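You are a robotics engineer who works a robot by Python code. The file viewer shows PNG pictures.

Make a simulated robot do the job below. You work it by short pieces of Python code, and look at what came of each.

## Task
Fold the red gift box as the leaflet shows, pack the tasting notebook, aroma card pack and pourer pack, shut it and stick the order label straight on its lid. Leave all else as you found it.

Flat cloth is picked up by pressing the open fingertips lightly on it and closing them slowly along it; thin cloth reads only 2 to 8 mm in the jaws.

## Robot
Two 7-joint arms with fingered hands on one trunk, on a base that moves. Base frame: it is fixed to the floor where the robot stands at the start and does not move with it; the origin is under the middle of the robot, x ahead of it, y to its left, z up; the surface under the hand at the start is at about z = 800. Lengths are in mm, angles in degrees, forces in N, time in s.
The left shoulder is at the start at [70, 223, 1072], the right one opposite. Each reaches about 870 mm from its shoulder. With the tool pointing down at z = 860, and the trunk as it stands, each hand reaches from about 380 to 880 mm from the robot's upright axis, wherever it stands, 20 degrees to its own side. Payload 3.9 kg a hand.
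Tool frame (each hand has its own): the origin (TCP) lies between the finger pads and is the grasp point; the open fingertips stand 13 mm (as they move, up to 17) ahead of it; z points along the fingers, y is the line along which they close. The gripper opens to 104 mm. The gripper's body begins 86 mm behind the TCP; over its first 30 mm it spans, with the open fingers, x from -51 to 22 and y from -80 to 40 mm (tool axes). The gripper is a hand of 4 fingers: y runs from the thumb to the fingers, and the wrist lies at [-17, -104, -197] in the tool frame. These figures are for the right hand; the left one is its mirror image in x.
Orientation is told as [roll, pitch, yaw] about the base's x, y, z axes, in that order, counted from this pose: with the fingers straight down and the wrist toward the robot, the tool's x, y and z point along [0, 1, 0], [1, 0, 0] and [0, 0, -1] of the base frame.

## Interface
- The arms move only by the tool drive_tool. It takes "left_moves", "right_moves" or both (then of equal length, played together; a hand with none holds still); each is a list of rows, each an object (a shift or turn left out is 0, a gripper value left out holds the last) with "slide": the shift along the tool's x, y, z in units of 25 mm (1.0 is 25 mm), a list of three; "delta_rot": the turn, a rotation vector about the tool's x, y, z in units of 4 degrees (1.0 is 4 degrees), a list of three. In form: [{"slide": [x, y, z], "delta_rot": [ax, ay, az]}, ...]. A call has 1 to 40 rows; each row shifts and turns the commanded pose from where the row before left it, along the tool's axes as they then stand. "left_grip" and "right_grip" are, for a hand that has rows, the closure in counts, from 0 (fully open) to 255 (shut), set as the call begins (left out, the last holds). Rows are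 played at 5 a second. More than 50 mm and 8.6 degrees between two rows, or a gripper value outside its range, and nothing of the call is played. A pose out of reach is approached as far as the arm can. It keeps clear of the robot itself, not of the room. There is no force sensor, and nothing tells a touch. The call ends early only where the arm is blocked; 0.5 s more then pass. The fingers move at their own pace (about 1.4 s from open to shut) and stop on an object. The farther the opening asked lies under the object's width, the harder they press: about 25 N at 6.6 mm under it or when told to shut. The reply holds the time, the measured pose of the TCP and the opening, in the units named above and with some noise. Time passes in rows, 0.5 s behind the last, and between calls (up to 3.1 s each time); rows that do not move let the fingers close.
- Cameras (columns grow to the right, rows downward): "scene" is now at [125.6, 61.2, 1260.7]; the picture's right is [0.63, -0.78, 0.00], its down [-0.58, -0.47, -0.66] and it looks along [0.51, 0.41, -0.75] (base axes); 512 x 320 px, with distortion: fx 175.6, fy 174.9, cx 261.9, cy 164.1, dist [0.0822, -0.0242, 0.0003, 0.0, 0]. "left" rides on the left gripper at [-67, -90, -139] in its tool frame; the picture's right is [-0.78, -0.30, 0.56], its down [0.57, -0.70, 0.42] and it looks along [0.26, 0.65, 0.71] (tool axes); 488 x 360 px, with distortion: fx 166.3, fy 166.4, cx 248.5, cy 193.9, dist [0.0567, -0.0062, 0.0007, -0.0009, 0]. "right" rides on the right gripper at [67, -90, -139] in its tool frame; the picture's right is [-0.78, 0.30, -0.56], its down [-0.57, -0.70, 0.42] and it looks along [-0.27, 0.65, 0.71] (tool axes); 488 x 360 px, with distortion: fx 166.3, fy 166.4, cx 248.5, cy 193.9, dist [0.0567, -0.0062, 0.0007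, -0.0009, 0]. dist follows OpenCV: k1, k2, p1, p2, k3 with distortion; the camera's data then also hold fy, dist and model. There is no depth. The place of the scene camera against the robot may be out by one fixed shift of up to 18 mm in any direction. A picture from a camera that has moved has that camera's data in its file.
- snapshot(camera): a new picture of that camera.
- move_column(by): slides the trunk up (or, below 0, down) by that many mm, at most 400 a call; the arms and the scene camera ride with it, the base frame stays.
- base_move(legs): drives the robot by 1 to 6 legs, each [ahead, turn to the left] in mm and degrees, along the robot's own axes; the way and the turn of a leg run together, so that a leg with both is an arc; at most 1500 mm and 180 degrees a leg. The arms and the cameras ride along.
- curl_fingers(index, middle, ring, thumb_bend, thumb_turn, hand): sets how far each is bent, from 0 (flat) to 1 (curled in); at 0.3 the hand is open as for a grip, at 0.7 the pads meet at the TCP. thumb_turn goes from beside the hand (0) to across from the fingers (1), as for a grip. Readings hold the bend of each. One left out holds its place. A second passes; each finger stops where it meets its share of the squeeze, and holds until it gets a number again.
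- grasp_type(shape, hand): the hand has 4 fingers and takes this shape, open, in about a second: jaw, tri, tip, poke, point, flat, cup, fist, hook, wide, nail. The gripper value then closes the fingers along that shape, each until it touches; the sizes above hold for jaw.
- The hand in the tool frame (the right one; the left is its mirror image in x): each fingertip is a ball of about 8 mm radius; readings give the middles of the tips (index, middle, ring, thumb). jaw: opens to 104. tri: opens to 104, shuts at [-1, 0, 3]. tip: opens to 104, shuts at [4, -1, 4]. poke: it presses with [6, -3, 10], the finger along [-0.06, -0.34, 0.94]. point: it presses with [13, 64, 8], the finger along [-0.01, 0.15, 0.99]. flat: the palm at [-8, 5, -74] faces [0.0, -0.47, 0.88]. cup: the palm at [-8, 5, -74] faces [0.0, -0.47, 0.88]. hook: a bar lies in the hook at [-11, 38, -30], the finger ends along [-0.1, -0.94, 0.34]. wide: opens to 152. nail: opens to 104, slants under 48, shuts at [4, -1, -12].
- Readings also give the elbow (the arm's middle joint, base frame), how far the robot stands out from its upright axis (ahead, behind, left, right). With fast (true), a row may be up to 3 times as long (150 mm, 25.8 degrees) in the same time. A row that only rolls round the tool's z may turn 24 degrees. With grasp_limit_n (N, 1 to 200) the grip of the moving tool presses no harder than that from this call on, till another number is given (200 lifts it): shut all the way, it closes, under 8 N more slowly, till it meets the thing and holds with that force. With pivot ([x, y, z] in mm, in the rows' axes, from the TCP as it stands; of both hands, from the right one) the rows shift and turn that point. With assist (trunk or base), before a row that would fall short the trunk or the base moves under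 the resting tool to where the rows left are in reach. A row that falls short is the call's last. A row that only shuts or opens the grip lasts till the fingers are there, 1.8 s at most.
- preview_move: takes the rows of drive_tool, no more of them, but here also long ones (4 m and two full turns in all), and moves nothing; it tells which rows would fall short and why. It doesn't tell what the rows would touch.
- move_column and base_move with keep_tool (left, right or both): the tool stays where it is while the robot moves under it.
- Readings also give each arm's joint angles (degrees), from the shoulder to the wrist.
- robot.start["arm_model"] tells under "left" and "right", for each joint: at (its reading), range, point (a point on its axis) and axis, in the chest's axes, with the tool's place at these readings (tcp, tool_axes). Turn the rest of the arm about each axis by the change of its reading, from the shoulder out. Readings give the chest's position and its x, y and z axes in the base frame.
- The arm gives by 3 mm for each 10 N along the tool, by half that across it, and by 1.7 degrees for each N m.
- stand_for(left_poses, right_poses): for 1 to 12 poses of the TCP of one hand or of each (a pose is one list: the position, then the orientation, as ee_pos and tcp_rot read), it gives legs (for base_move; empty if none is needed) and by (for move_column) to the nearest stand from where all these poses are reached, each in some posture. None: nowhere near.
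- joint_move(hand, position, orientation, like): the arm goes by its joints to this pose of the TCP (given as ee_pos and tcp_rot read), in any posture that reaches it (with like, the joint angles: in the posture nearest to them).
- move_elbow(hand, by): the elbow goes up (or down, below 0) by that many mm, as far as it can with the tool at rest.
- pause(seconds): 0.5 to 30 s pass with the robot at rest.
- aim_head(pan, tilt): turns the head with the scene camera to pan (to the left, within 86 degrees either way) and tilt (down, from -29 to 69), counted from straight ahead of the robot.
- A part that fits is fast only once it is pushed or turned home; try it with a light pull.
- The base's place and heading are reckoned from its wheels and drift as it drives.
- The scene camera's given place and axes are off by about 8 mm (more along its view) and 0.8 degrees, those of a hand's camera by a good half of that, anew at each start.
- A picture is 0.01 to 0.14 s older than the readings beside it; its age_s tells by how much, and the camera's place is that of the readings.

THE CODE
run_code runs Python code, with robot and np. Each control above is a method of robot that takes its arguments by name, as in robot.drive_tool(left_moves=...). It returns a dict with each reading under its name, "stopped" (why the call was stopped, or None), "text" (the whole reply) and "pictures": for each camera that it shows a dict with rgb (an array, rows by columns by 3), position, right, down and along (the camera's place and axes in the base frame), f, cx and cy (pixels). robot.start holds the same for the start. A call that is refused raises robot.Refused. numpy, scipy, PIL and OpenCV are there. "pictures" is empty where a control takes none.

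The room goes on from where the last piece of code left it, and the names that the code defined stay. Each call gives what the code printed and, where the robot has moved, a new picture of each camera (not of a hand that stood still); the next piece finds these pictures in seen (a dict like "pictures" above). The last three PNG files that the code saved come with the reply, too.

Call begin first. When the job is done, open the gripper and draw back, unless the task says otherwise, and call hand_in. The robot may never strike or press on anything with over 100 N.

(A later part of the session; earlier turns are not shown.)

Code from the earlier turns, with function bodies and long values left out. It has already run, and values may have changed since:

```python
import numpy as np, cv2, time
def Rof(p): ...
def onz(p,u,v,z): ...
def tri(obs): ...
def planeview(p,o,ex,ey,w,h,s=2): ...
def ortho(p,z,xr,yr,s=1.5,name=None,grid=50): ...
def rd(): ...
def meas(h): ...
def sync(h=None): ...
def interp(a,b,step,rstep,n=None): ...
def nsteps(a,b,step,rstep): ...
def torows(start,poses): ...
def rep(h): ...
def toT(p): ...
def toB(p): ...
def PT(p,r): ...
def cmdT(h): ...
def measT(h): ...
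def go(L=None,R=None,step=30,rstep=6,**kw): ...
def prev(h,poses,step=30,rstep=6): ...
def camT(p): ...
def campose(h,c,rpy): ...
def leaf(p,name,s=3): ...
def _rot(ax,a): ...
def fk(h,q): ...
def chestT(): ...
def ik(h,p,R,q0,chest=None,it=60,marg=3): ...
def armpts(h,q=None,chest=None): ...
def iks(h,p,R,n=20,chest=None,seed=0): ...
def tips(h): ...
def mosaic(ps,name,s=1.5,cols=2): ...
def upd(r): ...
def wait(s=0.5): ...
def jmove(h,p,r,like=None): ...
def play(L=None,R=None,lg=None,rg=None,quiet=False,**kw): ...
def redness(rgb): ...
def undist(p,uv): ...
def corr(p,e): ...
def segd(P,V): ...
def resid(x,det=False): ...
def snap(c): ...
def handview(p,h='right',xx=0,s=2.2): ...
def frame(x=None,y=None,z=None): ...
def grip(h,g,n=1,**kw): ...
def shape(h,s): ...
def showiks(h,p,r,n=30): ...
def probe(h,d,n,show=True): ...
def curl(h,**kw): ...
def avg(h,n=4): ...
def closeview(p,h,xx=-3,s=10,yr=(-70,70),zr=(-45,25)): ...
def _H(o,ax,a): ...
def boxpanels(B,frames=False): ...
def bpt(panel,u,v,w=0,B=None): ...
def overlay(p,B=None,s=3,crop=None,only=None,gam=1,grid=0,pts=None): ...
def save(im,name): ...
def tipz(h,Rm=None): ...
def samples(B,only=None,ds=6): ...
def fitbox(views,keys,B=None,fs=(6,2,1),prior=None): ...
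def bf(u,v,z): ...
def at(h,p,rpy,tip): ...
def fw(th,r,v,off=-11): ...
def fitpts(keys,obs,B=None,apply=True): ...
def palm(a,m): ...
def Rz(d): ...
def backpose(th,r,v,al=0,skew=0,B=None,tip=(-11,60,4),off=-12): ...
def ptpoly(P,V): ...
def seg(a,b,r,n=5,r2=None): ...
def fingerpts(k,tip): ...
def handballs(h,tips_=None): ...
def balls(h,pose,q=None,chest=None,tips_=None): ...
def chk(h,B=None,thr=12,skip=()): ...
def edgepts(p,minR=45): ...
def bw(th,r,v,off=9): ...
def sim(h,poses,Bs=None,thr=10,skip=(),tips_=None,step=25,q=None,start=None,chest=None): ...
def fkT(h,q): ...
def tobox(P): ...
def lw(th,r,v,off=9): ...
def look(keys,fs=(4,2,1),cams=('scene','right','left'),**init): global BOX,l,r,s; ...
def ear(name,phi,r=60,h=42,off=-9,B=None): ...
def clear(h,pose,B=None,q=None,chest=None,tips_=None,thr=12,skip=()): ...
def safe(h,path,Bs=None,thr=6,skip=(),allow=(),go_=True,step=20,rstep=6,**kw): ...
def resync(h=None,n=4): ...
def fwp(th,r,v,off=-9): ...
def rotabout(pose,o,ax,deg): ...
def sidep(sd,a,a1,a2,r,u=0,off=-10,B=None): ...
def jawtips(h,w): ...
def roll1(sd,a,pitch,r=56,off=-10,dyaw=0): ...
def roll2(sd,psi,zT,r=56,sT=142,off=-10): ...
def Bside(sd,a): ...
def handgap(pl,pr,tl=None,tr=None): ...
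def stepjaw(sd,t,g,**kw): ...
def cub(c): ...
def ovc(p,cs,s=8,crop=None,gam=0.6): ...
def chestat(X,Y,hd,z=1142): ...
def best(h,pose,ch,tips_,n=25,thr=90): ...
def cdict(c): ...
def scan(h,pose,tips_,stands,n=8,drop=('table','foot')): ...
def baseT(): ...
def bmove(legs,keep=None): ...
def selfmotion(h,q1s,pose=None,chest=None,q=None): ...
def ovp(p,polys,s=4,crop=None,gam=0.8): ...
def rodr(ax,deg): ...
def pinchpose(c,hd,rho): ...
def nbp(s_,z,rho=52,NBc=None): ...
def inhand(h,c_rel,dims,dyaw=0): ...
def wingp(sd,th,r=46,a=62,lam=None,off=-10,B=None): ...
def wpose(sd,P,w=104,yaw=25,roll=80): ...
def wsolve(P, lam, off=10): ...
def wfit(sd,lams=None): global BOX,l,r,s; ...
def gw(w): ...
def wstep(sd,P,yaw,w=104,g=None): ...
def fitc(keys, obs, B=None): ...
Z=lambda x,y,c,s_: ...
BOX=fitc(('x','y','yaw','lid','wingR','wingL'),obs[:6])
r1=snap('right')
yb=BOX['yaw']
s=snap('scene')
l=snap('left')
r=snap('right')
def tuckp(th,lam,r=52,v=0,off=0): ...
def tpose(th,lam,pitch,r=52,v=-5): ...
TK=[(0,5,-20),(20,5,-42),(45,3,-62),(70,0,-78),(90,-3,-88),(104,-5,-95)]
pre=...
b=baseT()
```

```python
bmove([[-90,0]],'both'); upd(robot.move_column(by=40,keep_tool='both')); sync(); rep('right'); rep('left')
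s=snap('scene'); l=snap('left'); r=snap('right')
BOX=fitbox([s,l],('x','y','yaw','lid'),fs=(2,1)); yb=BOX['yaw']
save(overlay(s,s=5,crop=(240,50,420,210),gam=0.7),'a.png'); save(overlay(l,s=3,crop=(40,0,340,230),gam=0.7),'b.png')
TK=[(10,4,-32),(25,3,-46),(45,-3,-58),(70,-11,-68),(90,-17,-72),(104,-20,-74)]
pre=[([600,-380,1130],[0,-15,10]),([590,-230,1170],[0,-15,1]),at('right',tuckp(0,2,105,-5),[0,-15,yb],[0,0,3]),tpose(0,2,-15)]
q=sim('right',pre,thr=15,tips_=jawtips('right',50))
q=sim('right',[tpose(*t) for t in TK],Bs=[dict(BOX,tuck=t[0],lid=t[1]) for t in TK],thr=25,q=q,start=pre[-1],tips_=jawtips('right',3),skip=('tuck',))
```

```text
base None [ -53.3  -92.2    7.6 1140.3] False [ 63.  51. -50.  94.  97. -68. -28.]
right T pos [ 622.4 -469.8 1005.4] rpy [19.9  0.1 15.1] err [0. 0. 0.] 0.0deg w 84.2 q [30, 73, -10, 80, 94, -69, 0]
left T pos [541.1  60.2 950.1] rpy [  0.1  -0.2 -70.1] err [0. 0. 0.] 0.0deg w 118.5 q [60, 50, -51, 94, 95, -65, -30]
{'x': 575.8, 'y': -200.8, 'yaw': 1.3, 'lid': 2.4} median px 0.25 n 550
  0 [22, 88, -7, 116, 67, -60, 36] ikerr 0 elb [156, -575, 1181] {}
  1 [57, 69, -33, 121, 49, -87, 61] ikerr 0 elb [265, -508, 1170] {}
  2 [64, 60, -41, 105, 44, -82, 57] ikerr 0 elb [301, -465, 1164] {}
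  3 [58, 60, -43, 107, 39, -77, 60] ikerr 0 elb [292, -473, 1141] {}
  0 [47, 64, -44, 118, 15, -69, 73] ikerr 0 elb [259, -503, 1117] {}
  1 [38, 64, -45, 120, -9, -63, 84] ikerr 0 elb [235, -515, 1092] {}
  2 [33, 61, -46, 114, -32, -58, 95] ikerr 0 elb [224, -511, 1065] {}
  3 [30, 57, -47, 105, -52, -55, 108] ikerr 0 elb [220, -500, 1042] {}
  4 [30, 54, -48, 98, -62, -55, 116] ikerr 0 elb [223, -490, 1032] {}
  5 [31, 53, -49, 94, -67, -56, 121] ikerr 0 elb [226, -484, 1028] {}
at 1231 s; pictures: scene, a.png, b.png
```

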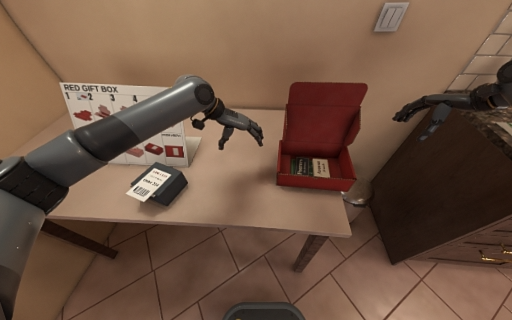

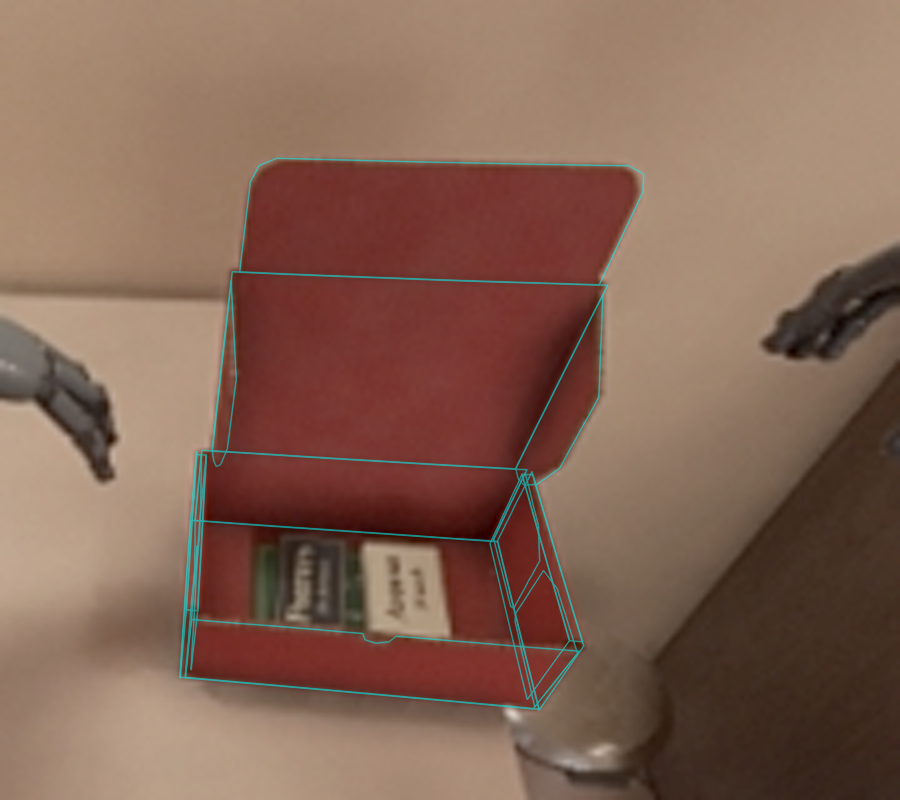

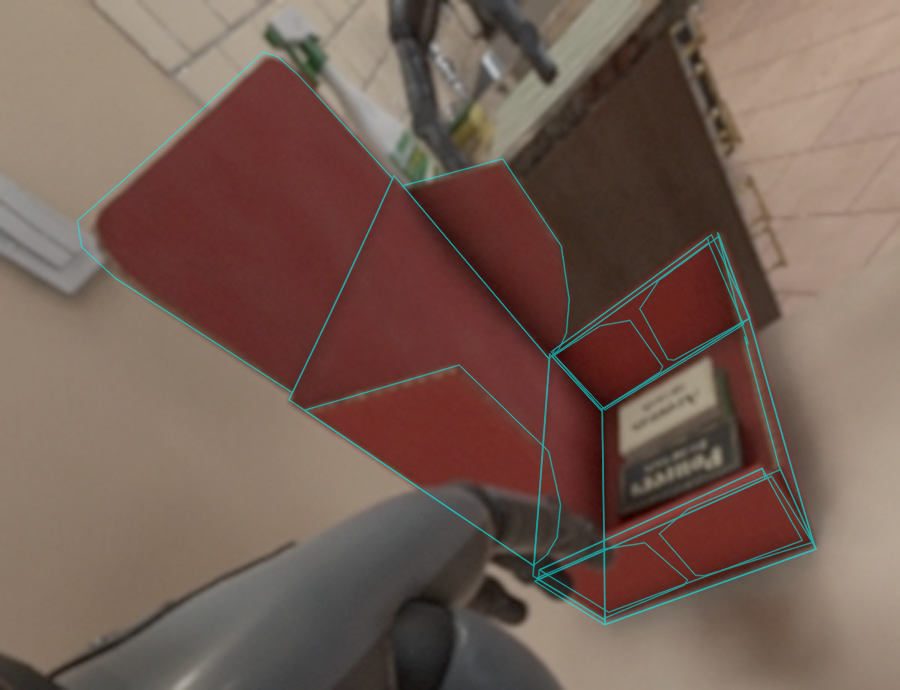

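```python
safe('left',[([590,70,1000],[0,-15,-65])],thr=20)
grip('right',gw(50))
safe('right',pre[:3],thr=10)
go(R=pre[3],step=8)
l=snap('left'); r=snap('right'); save(overlay(l,s=2.2,gam=0.7),'a.png'); save(overlay(r,s=2.2,gam=0.7),'b.png')
```

```text
left T pos [ 588.1   67.3 1000.9] rpy [  0.2 -15.  -65.3] err [-1.9 -2.7  0.9] 0.3deg w 118.5 q [59, 49, -42, 86, 102, -60, -36]
right T pos [ 654.7 -204.8 1157. ] rpy [ -0.2 -15.    1.4] err [-1.4 -0.8  1.8] 0.2deg w 49.6 q [62, 59, -40, 106, 43, -82, 56]
right T pos [ 655.1 -203.7 1106.9] rpy [ -0.1 -15.1   1.4] err [-2.   0.3  4.6] 0.1deg w 49.6 q [56, 59, -42, 107, 37, -78, 59]
at 1241 s; pictures: scene, right, left, a.png, b.png
```

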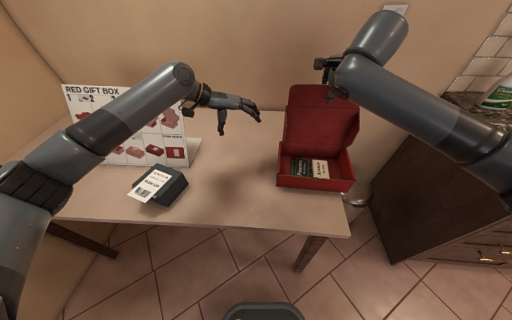

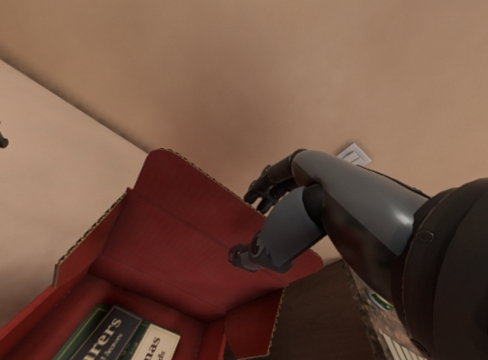

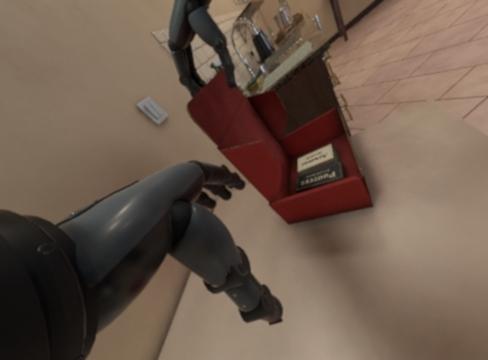

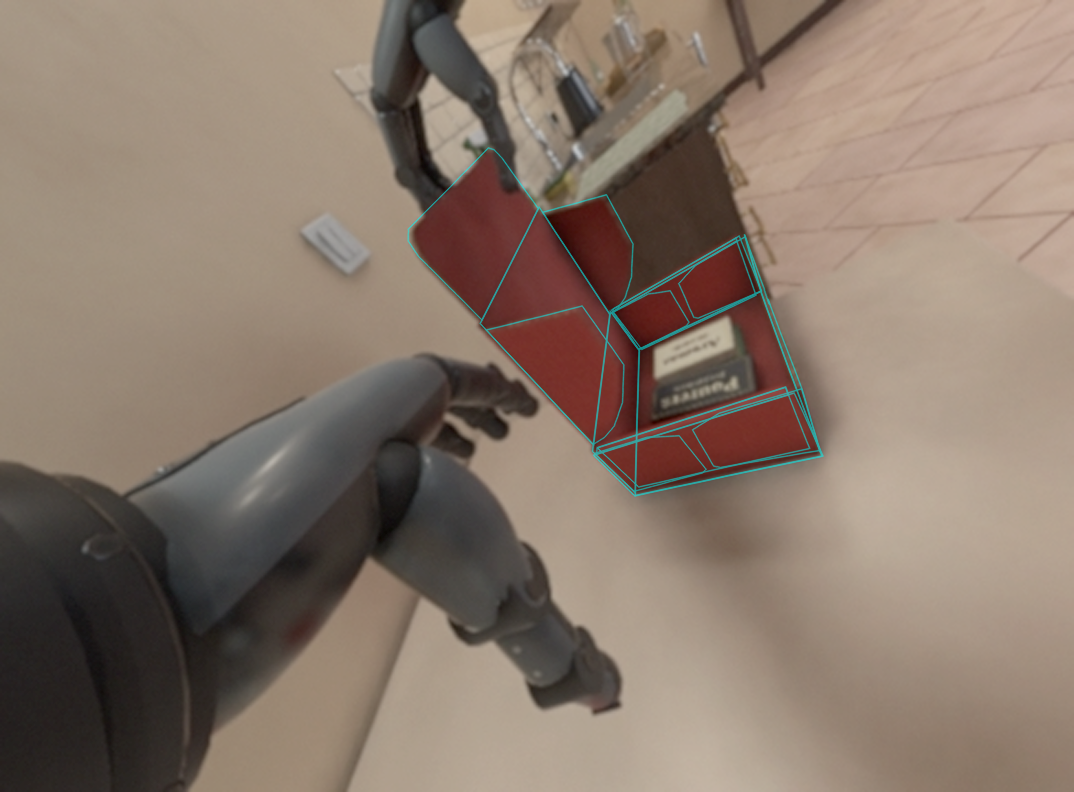

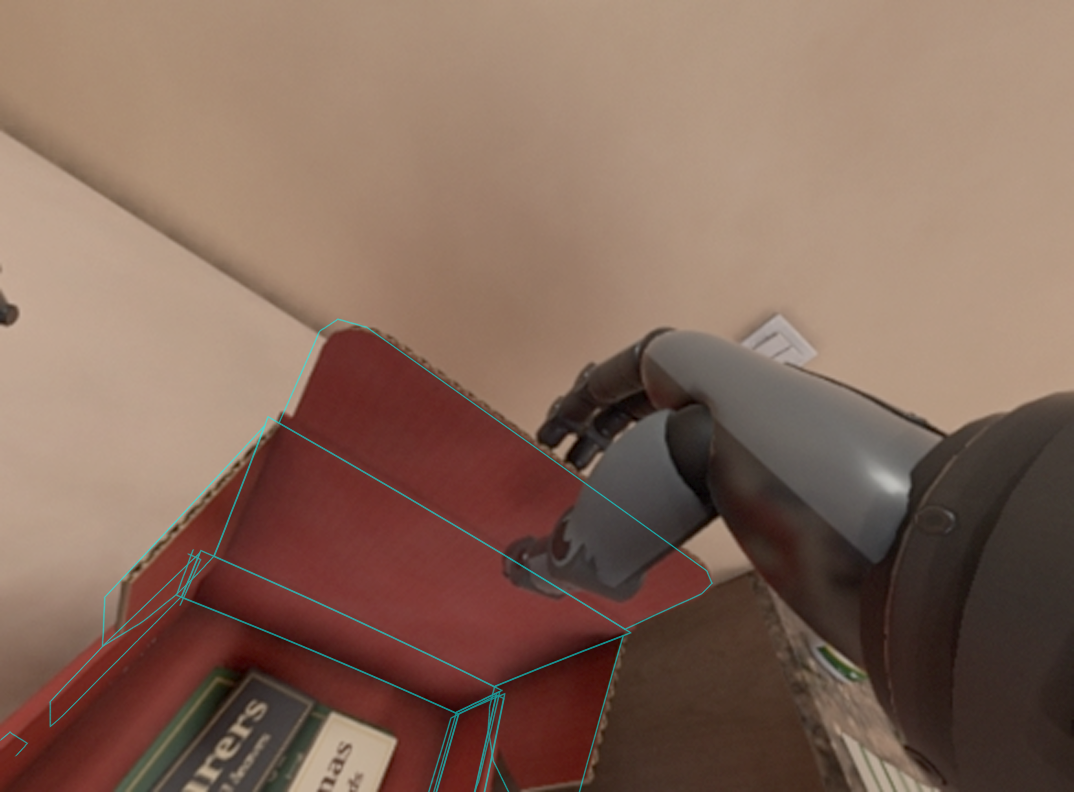

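```python
resync('right'); go(R=pre[3],step=5)
grip('right',255,grasp_limit_n=15); wait(0.6); rep('right'); print(rd()['right_fingertips'])
go(R=[tpose(*t) for t in TK[:2]],step=5,rstep=4)
def tfit(views=('left','scene'),keys=('lid','tuck'),fs=(4,2,1),cs=(240,30,420,210),**init):
    global BOX,s,l,r
    BOX.update(init); s=snap('scene'); l=snap('left'); r=snap('right')
    if keys: BOX=fitbox([{'scene':s,'right':r,'left':l}[c] for c in views],keys,fs=fs)
    save(overlay(l,s=3.5,crop=(130,20,430,280),gam=0.7),'a.png'); save(overlay(s,s=4.5,crop=cs,gam=0.7),'b.png')
tfit(lid=3,tuck=25)
```

```text
right T pos [ 658.1 -204.9 1100.4] rpy [  0.4 -14.9   1.1] err [ 1.1 -1.  -1.9] 0.4deg w 49.6 q [56, 58, -42, 107, 37, -77, 60]
right T pos [ 657.8 -204.8 1100.4] rpy [  0.4 -14.9   1.4] err [ 0.7 -0.9 -1.9] 0.4deg w 0.0 q [56, 58, -42, 107, 37, -77, 59]
[[6.6, 4.4, 4.0], [-10.2, 5.0, 4.2], [-29.5, 4.6, 1.3], [-0.4, -10.0, 2.4]]
right T pos [ 628.7 -204.5 1095.6] rpy [  0.3 -45.6   1.4] err [-1.5  0.  -0.1] 0.5deg w 0.0 q [36, 63, -44, 120, -9, -63, 82]
{'lid': 5.8, 'tuck': 18.4} median px 0.41 n 435
at 1249 s; pictures: scene, right, a.png, b.png
```

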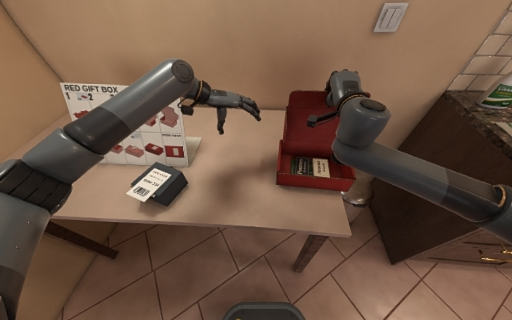

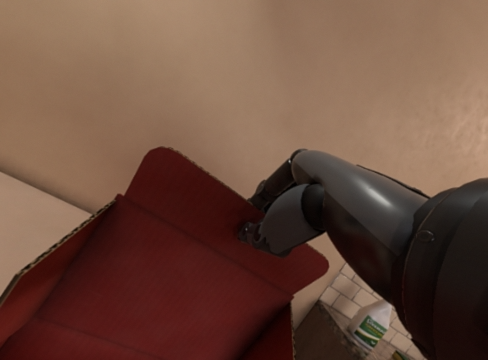

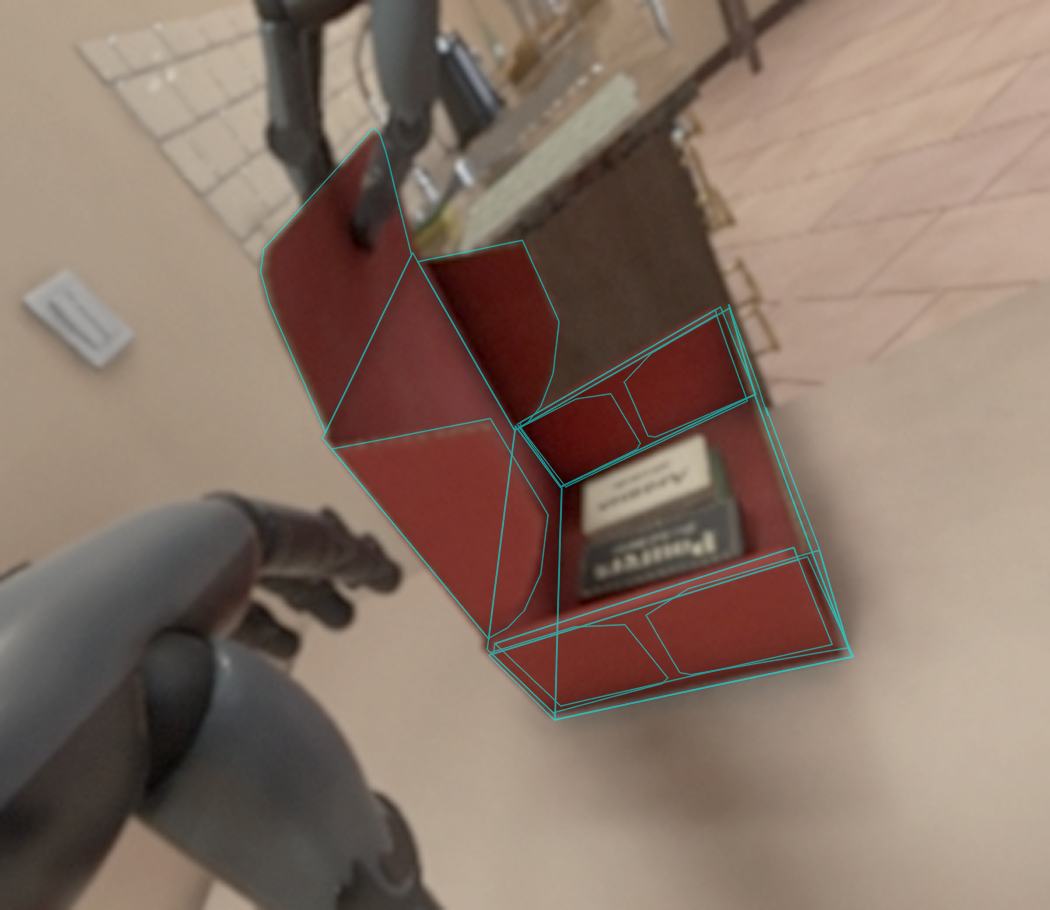

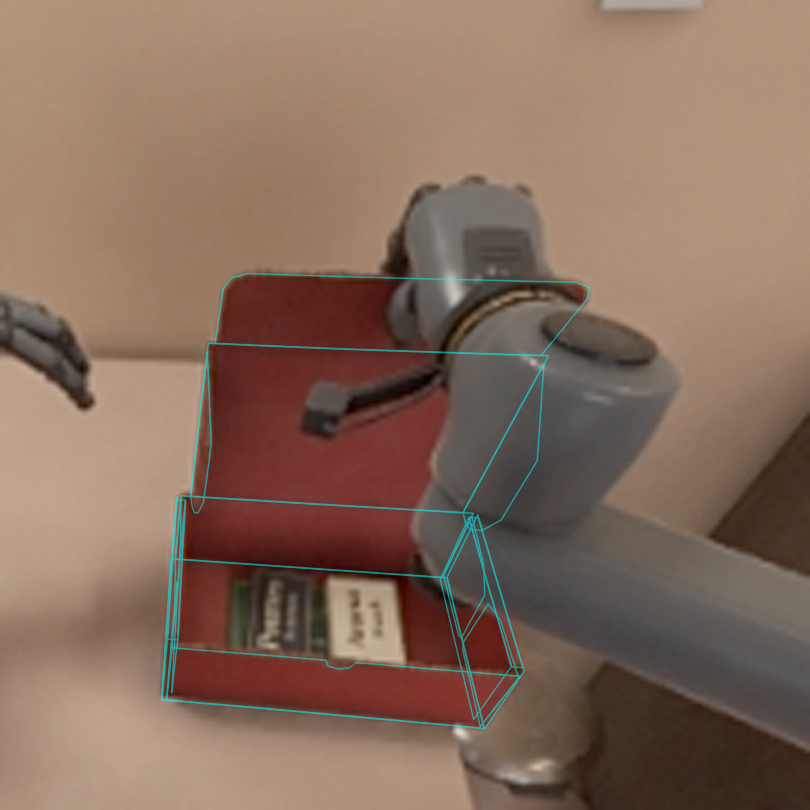

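```python
go(R=[tpose(*t) for t in TK[2:4]],step=5,rstep=4); print(rd()['right_fingertips'])
tfit(lid=-9,tuck=66)
```

```text
right T pos [ 646.4 -204.9 1076.2] rpy [ -0.1 -68.3   1.3] err [-2.2 -0.8  3.7] 0.3deg w 0.1 q [29, 56, -46, 104, -54, -55, 108]
[[6.8, 4.3, 4.4], [-10.2, 5.0, 4.2], [-30.0, 6.3, 0.0], [-0.4, -9.1, 2.4]]
{'lid': -15.7, 'tuck': -3.7} median px 0.59 n 177
at 1250 s; pictures: scene, right, a.png, b.png
```

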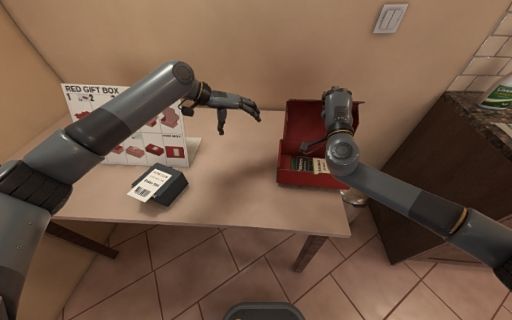

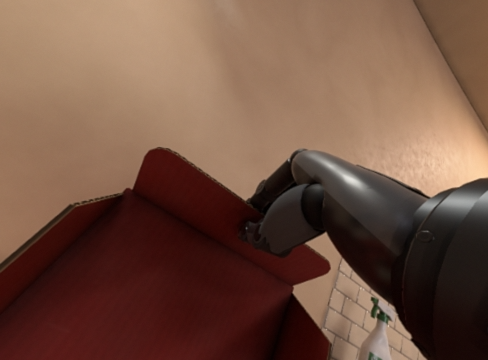

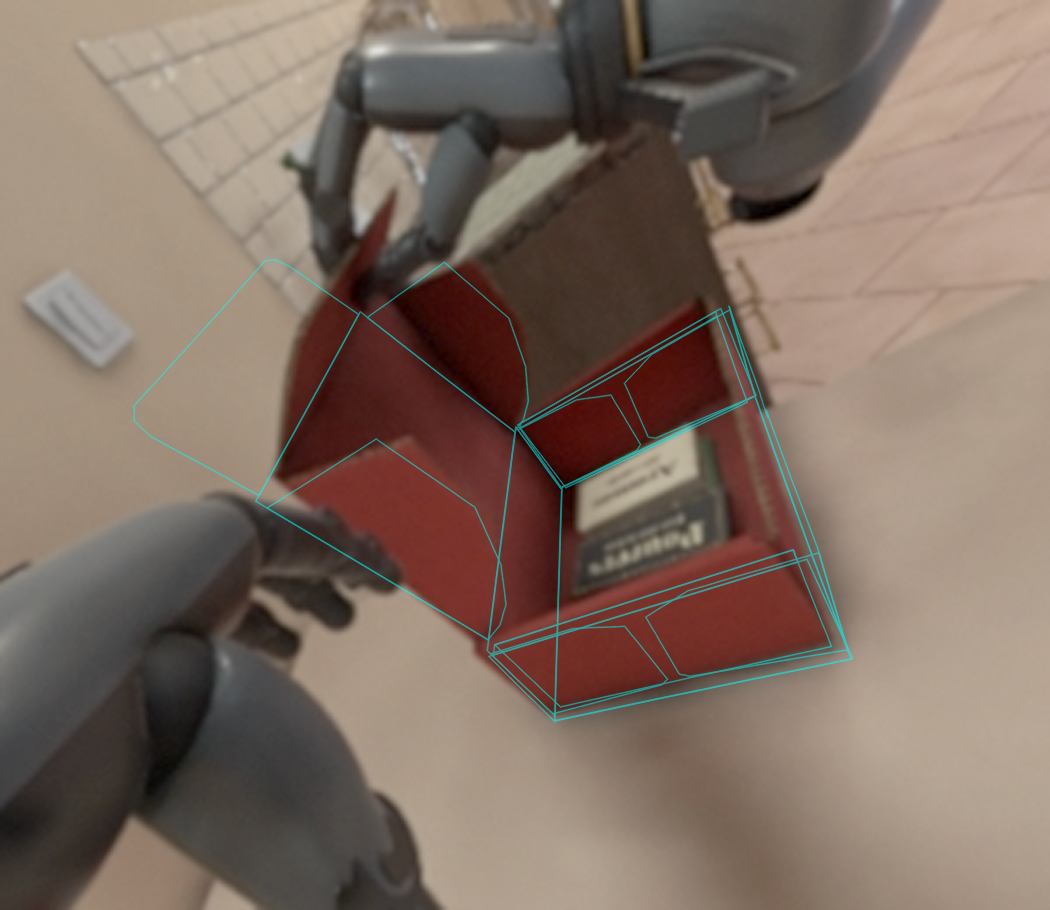

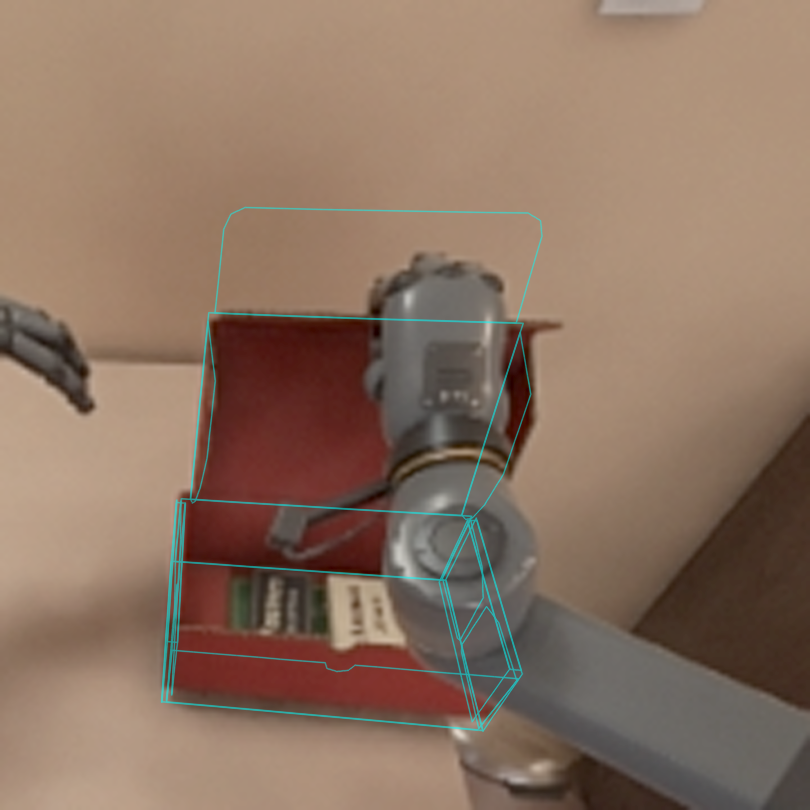

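```python
BOX.update(lid=-5,tuck=60)
TK2=[(66,-2,-68),(66,5,-72),(85,4,-78),(105,2,-80)]
q=sim('right',[tpose(*t) for t in TK2],Bs=[dict(BOX,tuck=t[0],lid=t[1]) for t in TK2],thr=35,tips_=jawtips('right',3),skip=('tuck',))
go(R=[tpose(*t) for t in TK2[:2]],step=5,rstep=4)
tfit(keys=None,lid=5,tuck=66)
```

```text
0 [26, 57, -46, 109, -54, -57, 107] ikerr 0 elb [202, -507, 1042] {'f1-lid': 35, 'thumb-lid': 31}
  1 [22, 58, -46, 111, -62, -60, 112] ikerr 0 elb [189, -512, 1037] {}
  2 [22, 56, -48, 105, -73, -62, 120] ikerr 0 elb [188, -505, 1027] {}
  3 [23, 54, -50, 100, -78, -63, 125] ikerr 0 elb [193, -497, 1021] {}
right T pos [ 597.9 -204.5 1067.4] rpy [  0.  -72.1   1.5] err [-0.6  0.8  1.7] 0.2deg w 0.0 q [23, 58, -47, 111, -62, -60, 112]
at 1253 s; pictures: scene, right, a.png, b.png
```

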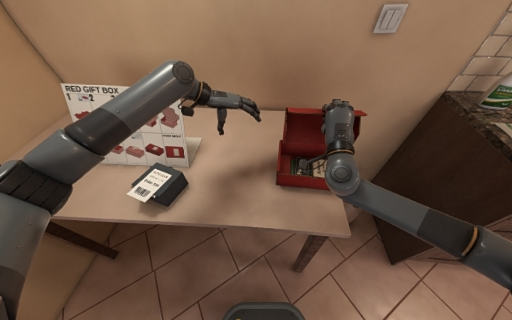

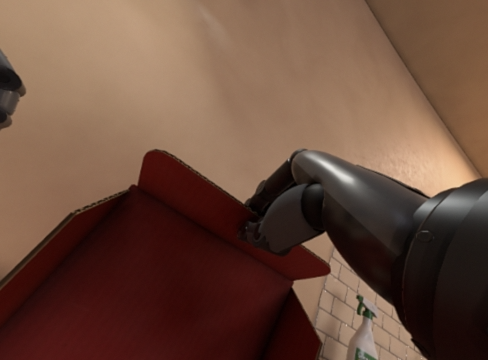

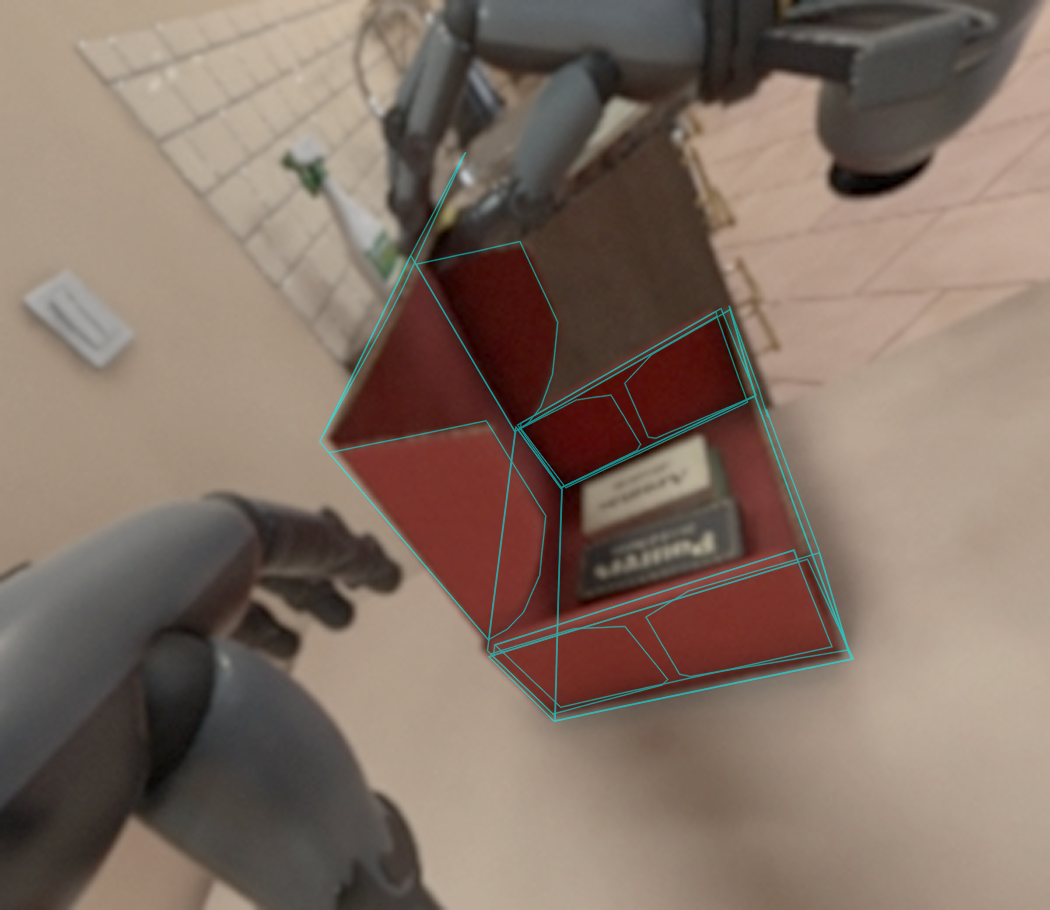

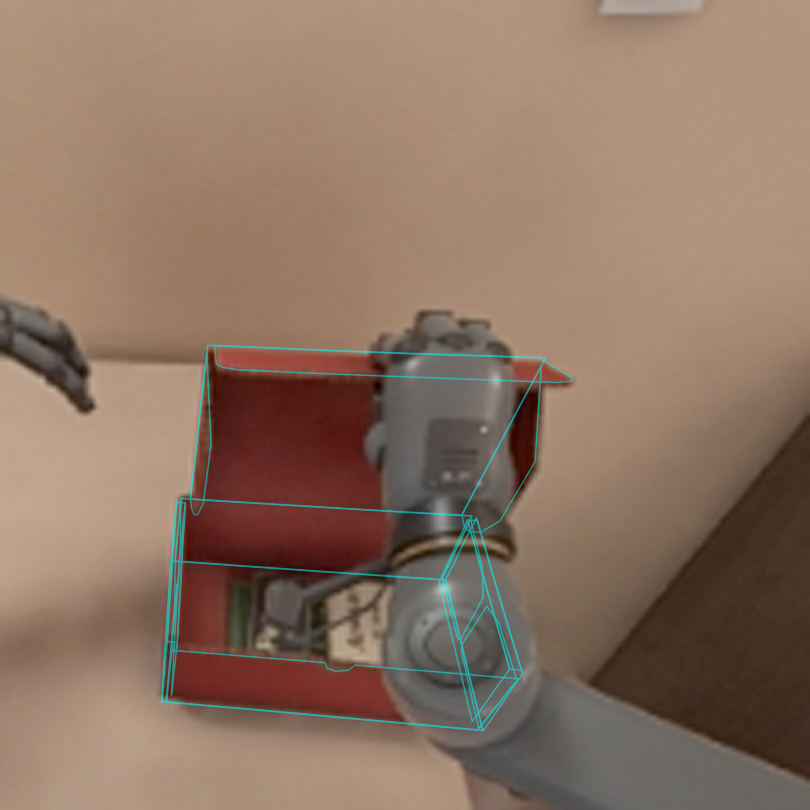

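```python
TK2=[(85,6,-79),(105,6,-83)]
q=sim('right',[tpose(*t) for t in TK2],Bs=[dict(BOX,tuck=t[0],lid=t[1]) for t in TK2],thr=35,tips_=jawtips('right',3),skip=('tuck',))
go(R=[tpose(*t) for t in TK2],step=5,rstep=4); print(rd()['right_fingertips'])
tfit(keys=None,lid=6,tuck=105)
```

```text
0 [21, 56, -49, 105, -75, -63, 121] ikerr 0 elb [186, -506, 1026] {}
  1 [22, 54, -51, 99, -82, -66, 127] ikerr 0 elb [190, -497, 1018] {}
right T pos [ 592.5 -204.9 1035.5] rpy [ -0.3 -84.6   1.8] err [-3.1  0.4  6.2] 1.6deg w 0.0 q [22, 54, -51, 99, -83, -67, 128]
[[6.8, 4.3, 4.4], [-11.1, 6.3, 3.8], [-29.6, 5.4, -0.1], [0.9, -10.5, 2.8]]
at 1255 s; pictures: scene, right, a.png, b.png
```

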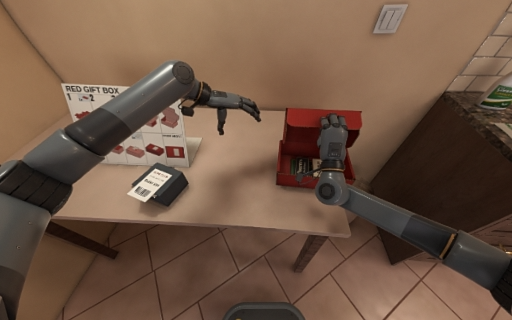

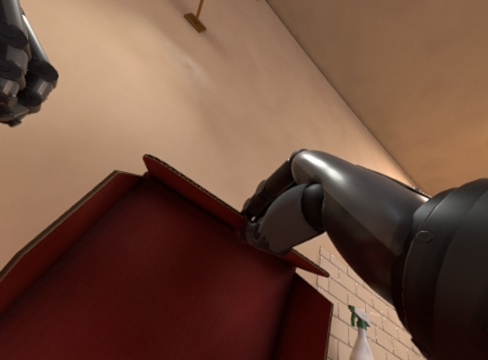

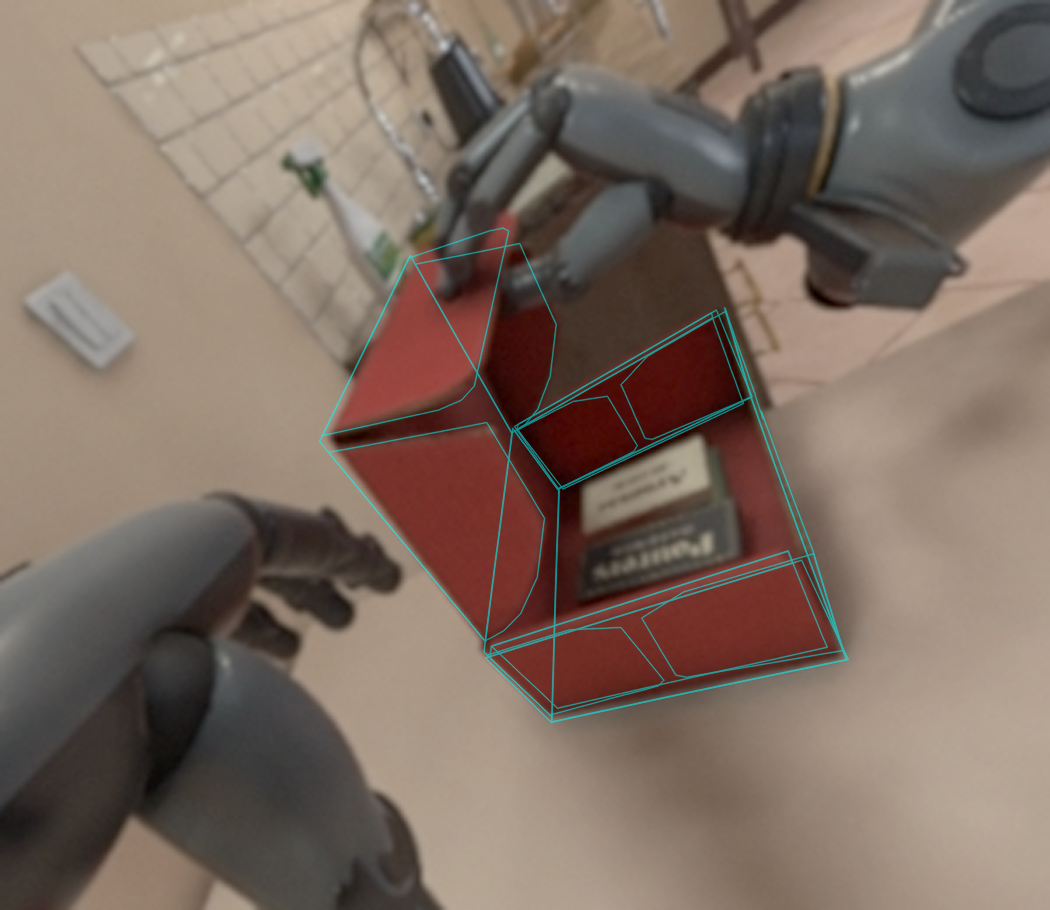

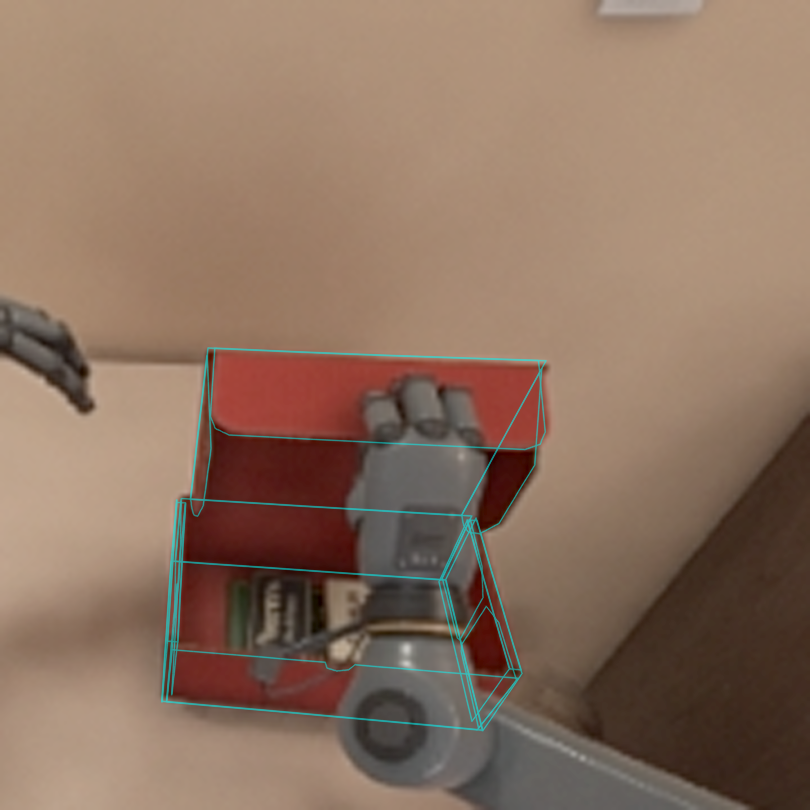

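```python
TK2=[(108,7,-90)]
q=sim('right',[tpose(*t) for t in TK2],Bs=[dict(BOX,tuck=t[0],lid=t[1]) for t in TK2],thr=45,tips_=jawtips('right',3),skip=('tuck',))
c=cdict(clear('right',tpose(*TK2[0]),B=dict(BOX,tuck=108,lid=7),q=q,thr=45,tips_=jawtips('right',3)))
m=min([v for k,v in c.items() if k.split('-')[0] in('fore','wrist','cam')]+[45]); print(m)
if m>=15:
    go(R=tpose(*TK2[0]),step=4,rstep=3); l1=snap('left'); save(overlay(l1,dict(BOX,tuck=106,lid=7),s=3.5,crop=(130,20,430,280),gam=0.7),'c.png')
go(R=[tpose(85,6,-80),tpose(66,5,-70)],step=6,rstep=5)
grip('right',gw(60)); wait(0.5)
p_,R_=cmdT('right'); go(R=(p_-R_[:,2]*70,R_),step=12)
tfit(keys=None,lid=6,tuck=62)
```

```text
0 [24, 51, -52, 93, -89, -71, 133] ikerr 0 elb [196, -488, 1011] {'f0-lid': 40, 'f1-lid': 39, 'f2-lid': 43, 'thumb-lid': 42, 'cam-front': 35, 'fore-front': 19}
19
right T pos [ 591.9 -205.4 1030.4] rpy [ 171.6  -88.8 -170.2] err [-2.2  0.   5.1] 1.2deg w 0.3 q [24, 51, -52, 92, -90, -72, 134]
right T pos [ 598.4 -205.9 1063.7] rpy [  0.6 -70.1   1. ] err [-0.2 -0.6 -2.1] 0.3deg w 0.0 q [22, 58, -46, 112, -59, -59, 110]
right T pos [ 531.8 -206.6 1087.8] rpy [  0.9 -70.1   0.7] err [-1.   0.2 -1.9] 0.4deg w 60.5 q [15, 63, -44, 127, -58, -65, 104]
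at 1263 s; pictures: scene, right, c.png, a.png, b.png
```

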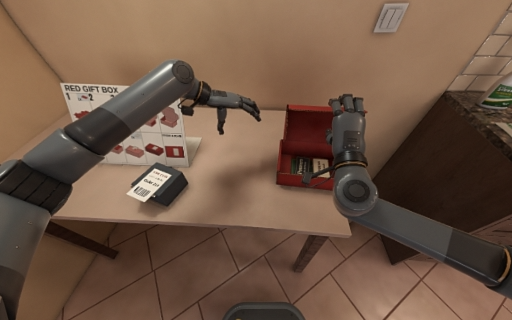

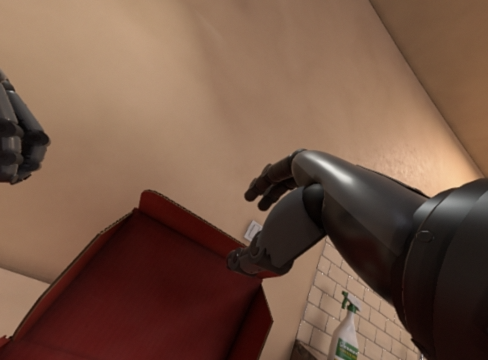

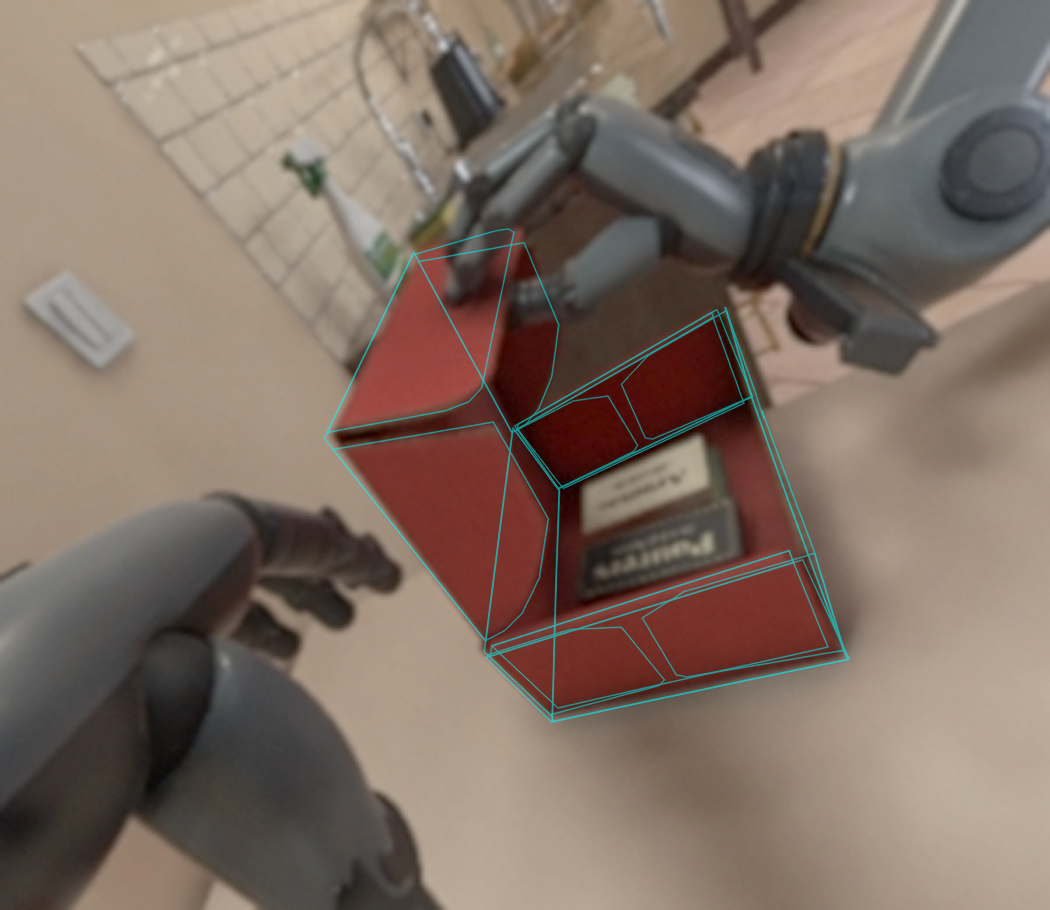

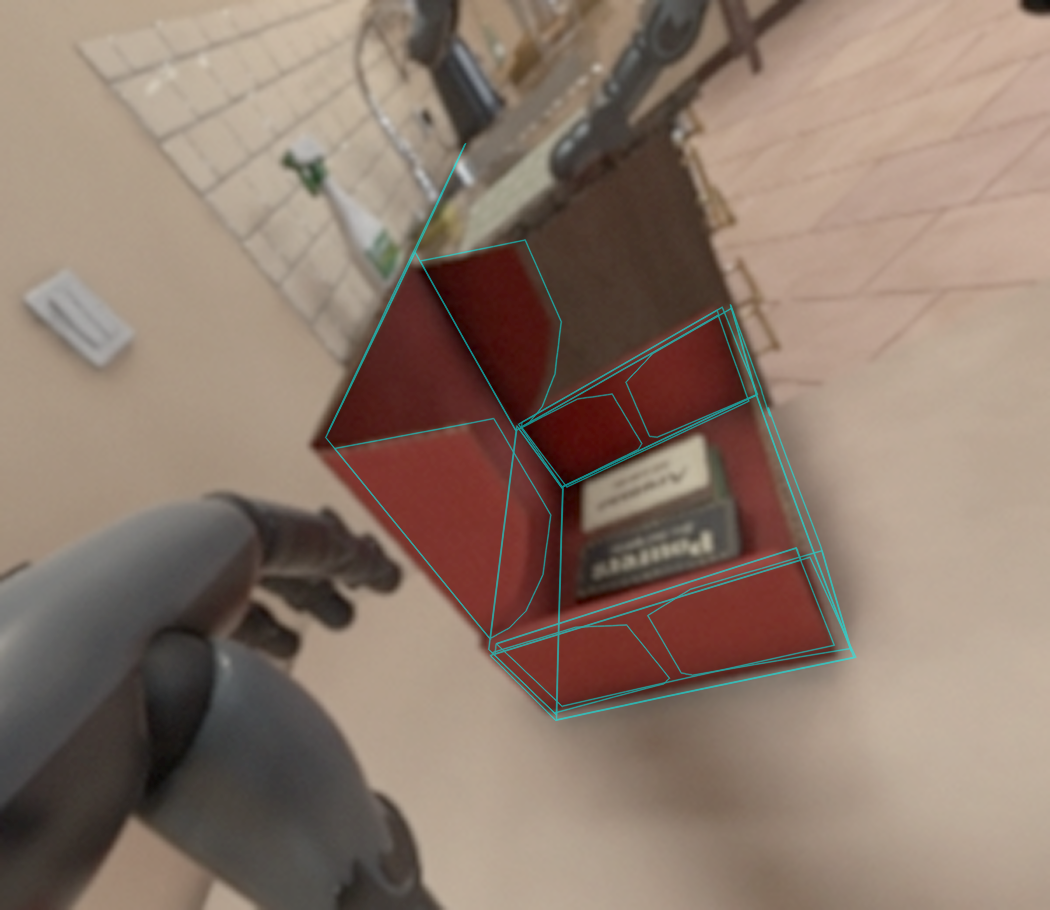

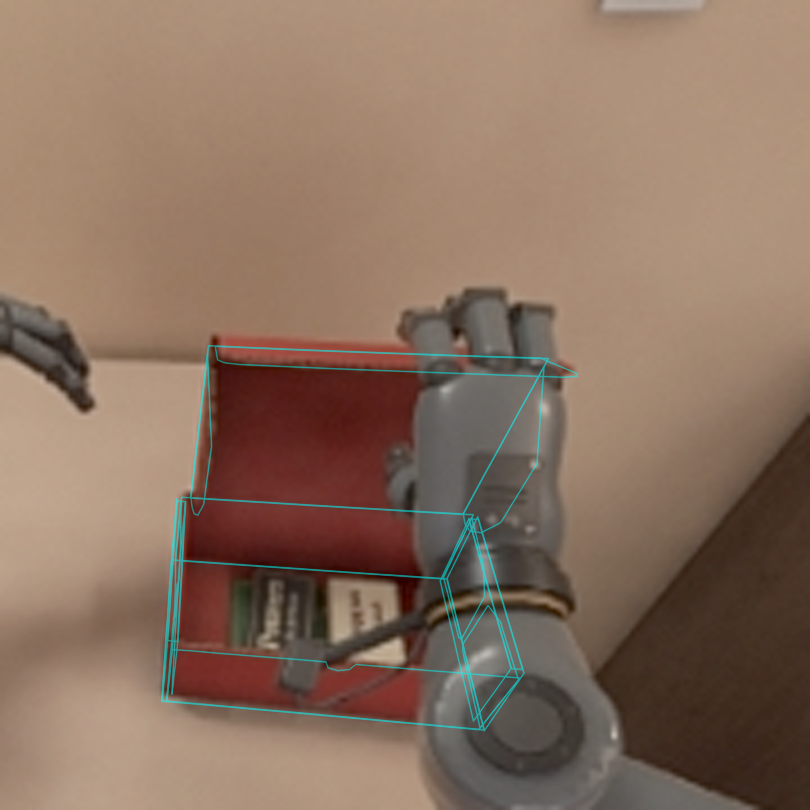

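```python
go(R=([520,-300,1150],[0,-35,10]),step=20)
BOX.update(x=578,yaw=0.3,lid=4,tuck=68)
s=snap('scene'); l=snap('left'); r=snap('right')
BOX=fitbox([s,l],('x','y','yaw','lid','tuck'),fs=(2,1))
save(overlay(l,s=3.5,crop=(130,20,430,280),gam=0.7),'a.png'); save(overlay(s,s=5,crop=(240,70,400,210),gam=0.7),'b.png'); save(overlay(r,s=2.2,gam=0.7),'c.png')
```

```text
right T pos [ 520.4 -299.3 1148.7] rpy [  0.2 -35.1  10. ] err [ 0.4  0.7 -1.3] 0.2deg w 60.8 q [-24, 93, 24, 141, 27, -44, 75]
{'x': 578.8, 'y': -202.9, 'yaw': 0.4, 'lid': 2.9, 'tuck': 68.6} median px 0.29 n 440
at 1265 s; pictures: scene, right, a.png, b.png, c.png
```

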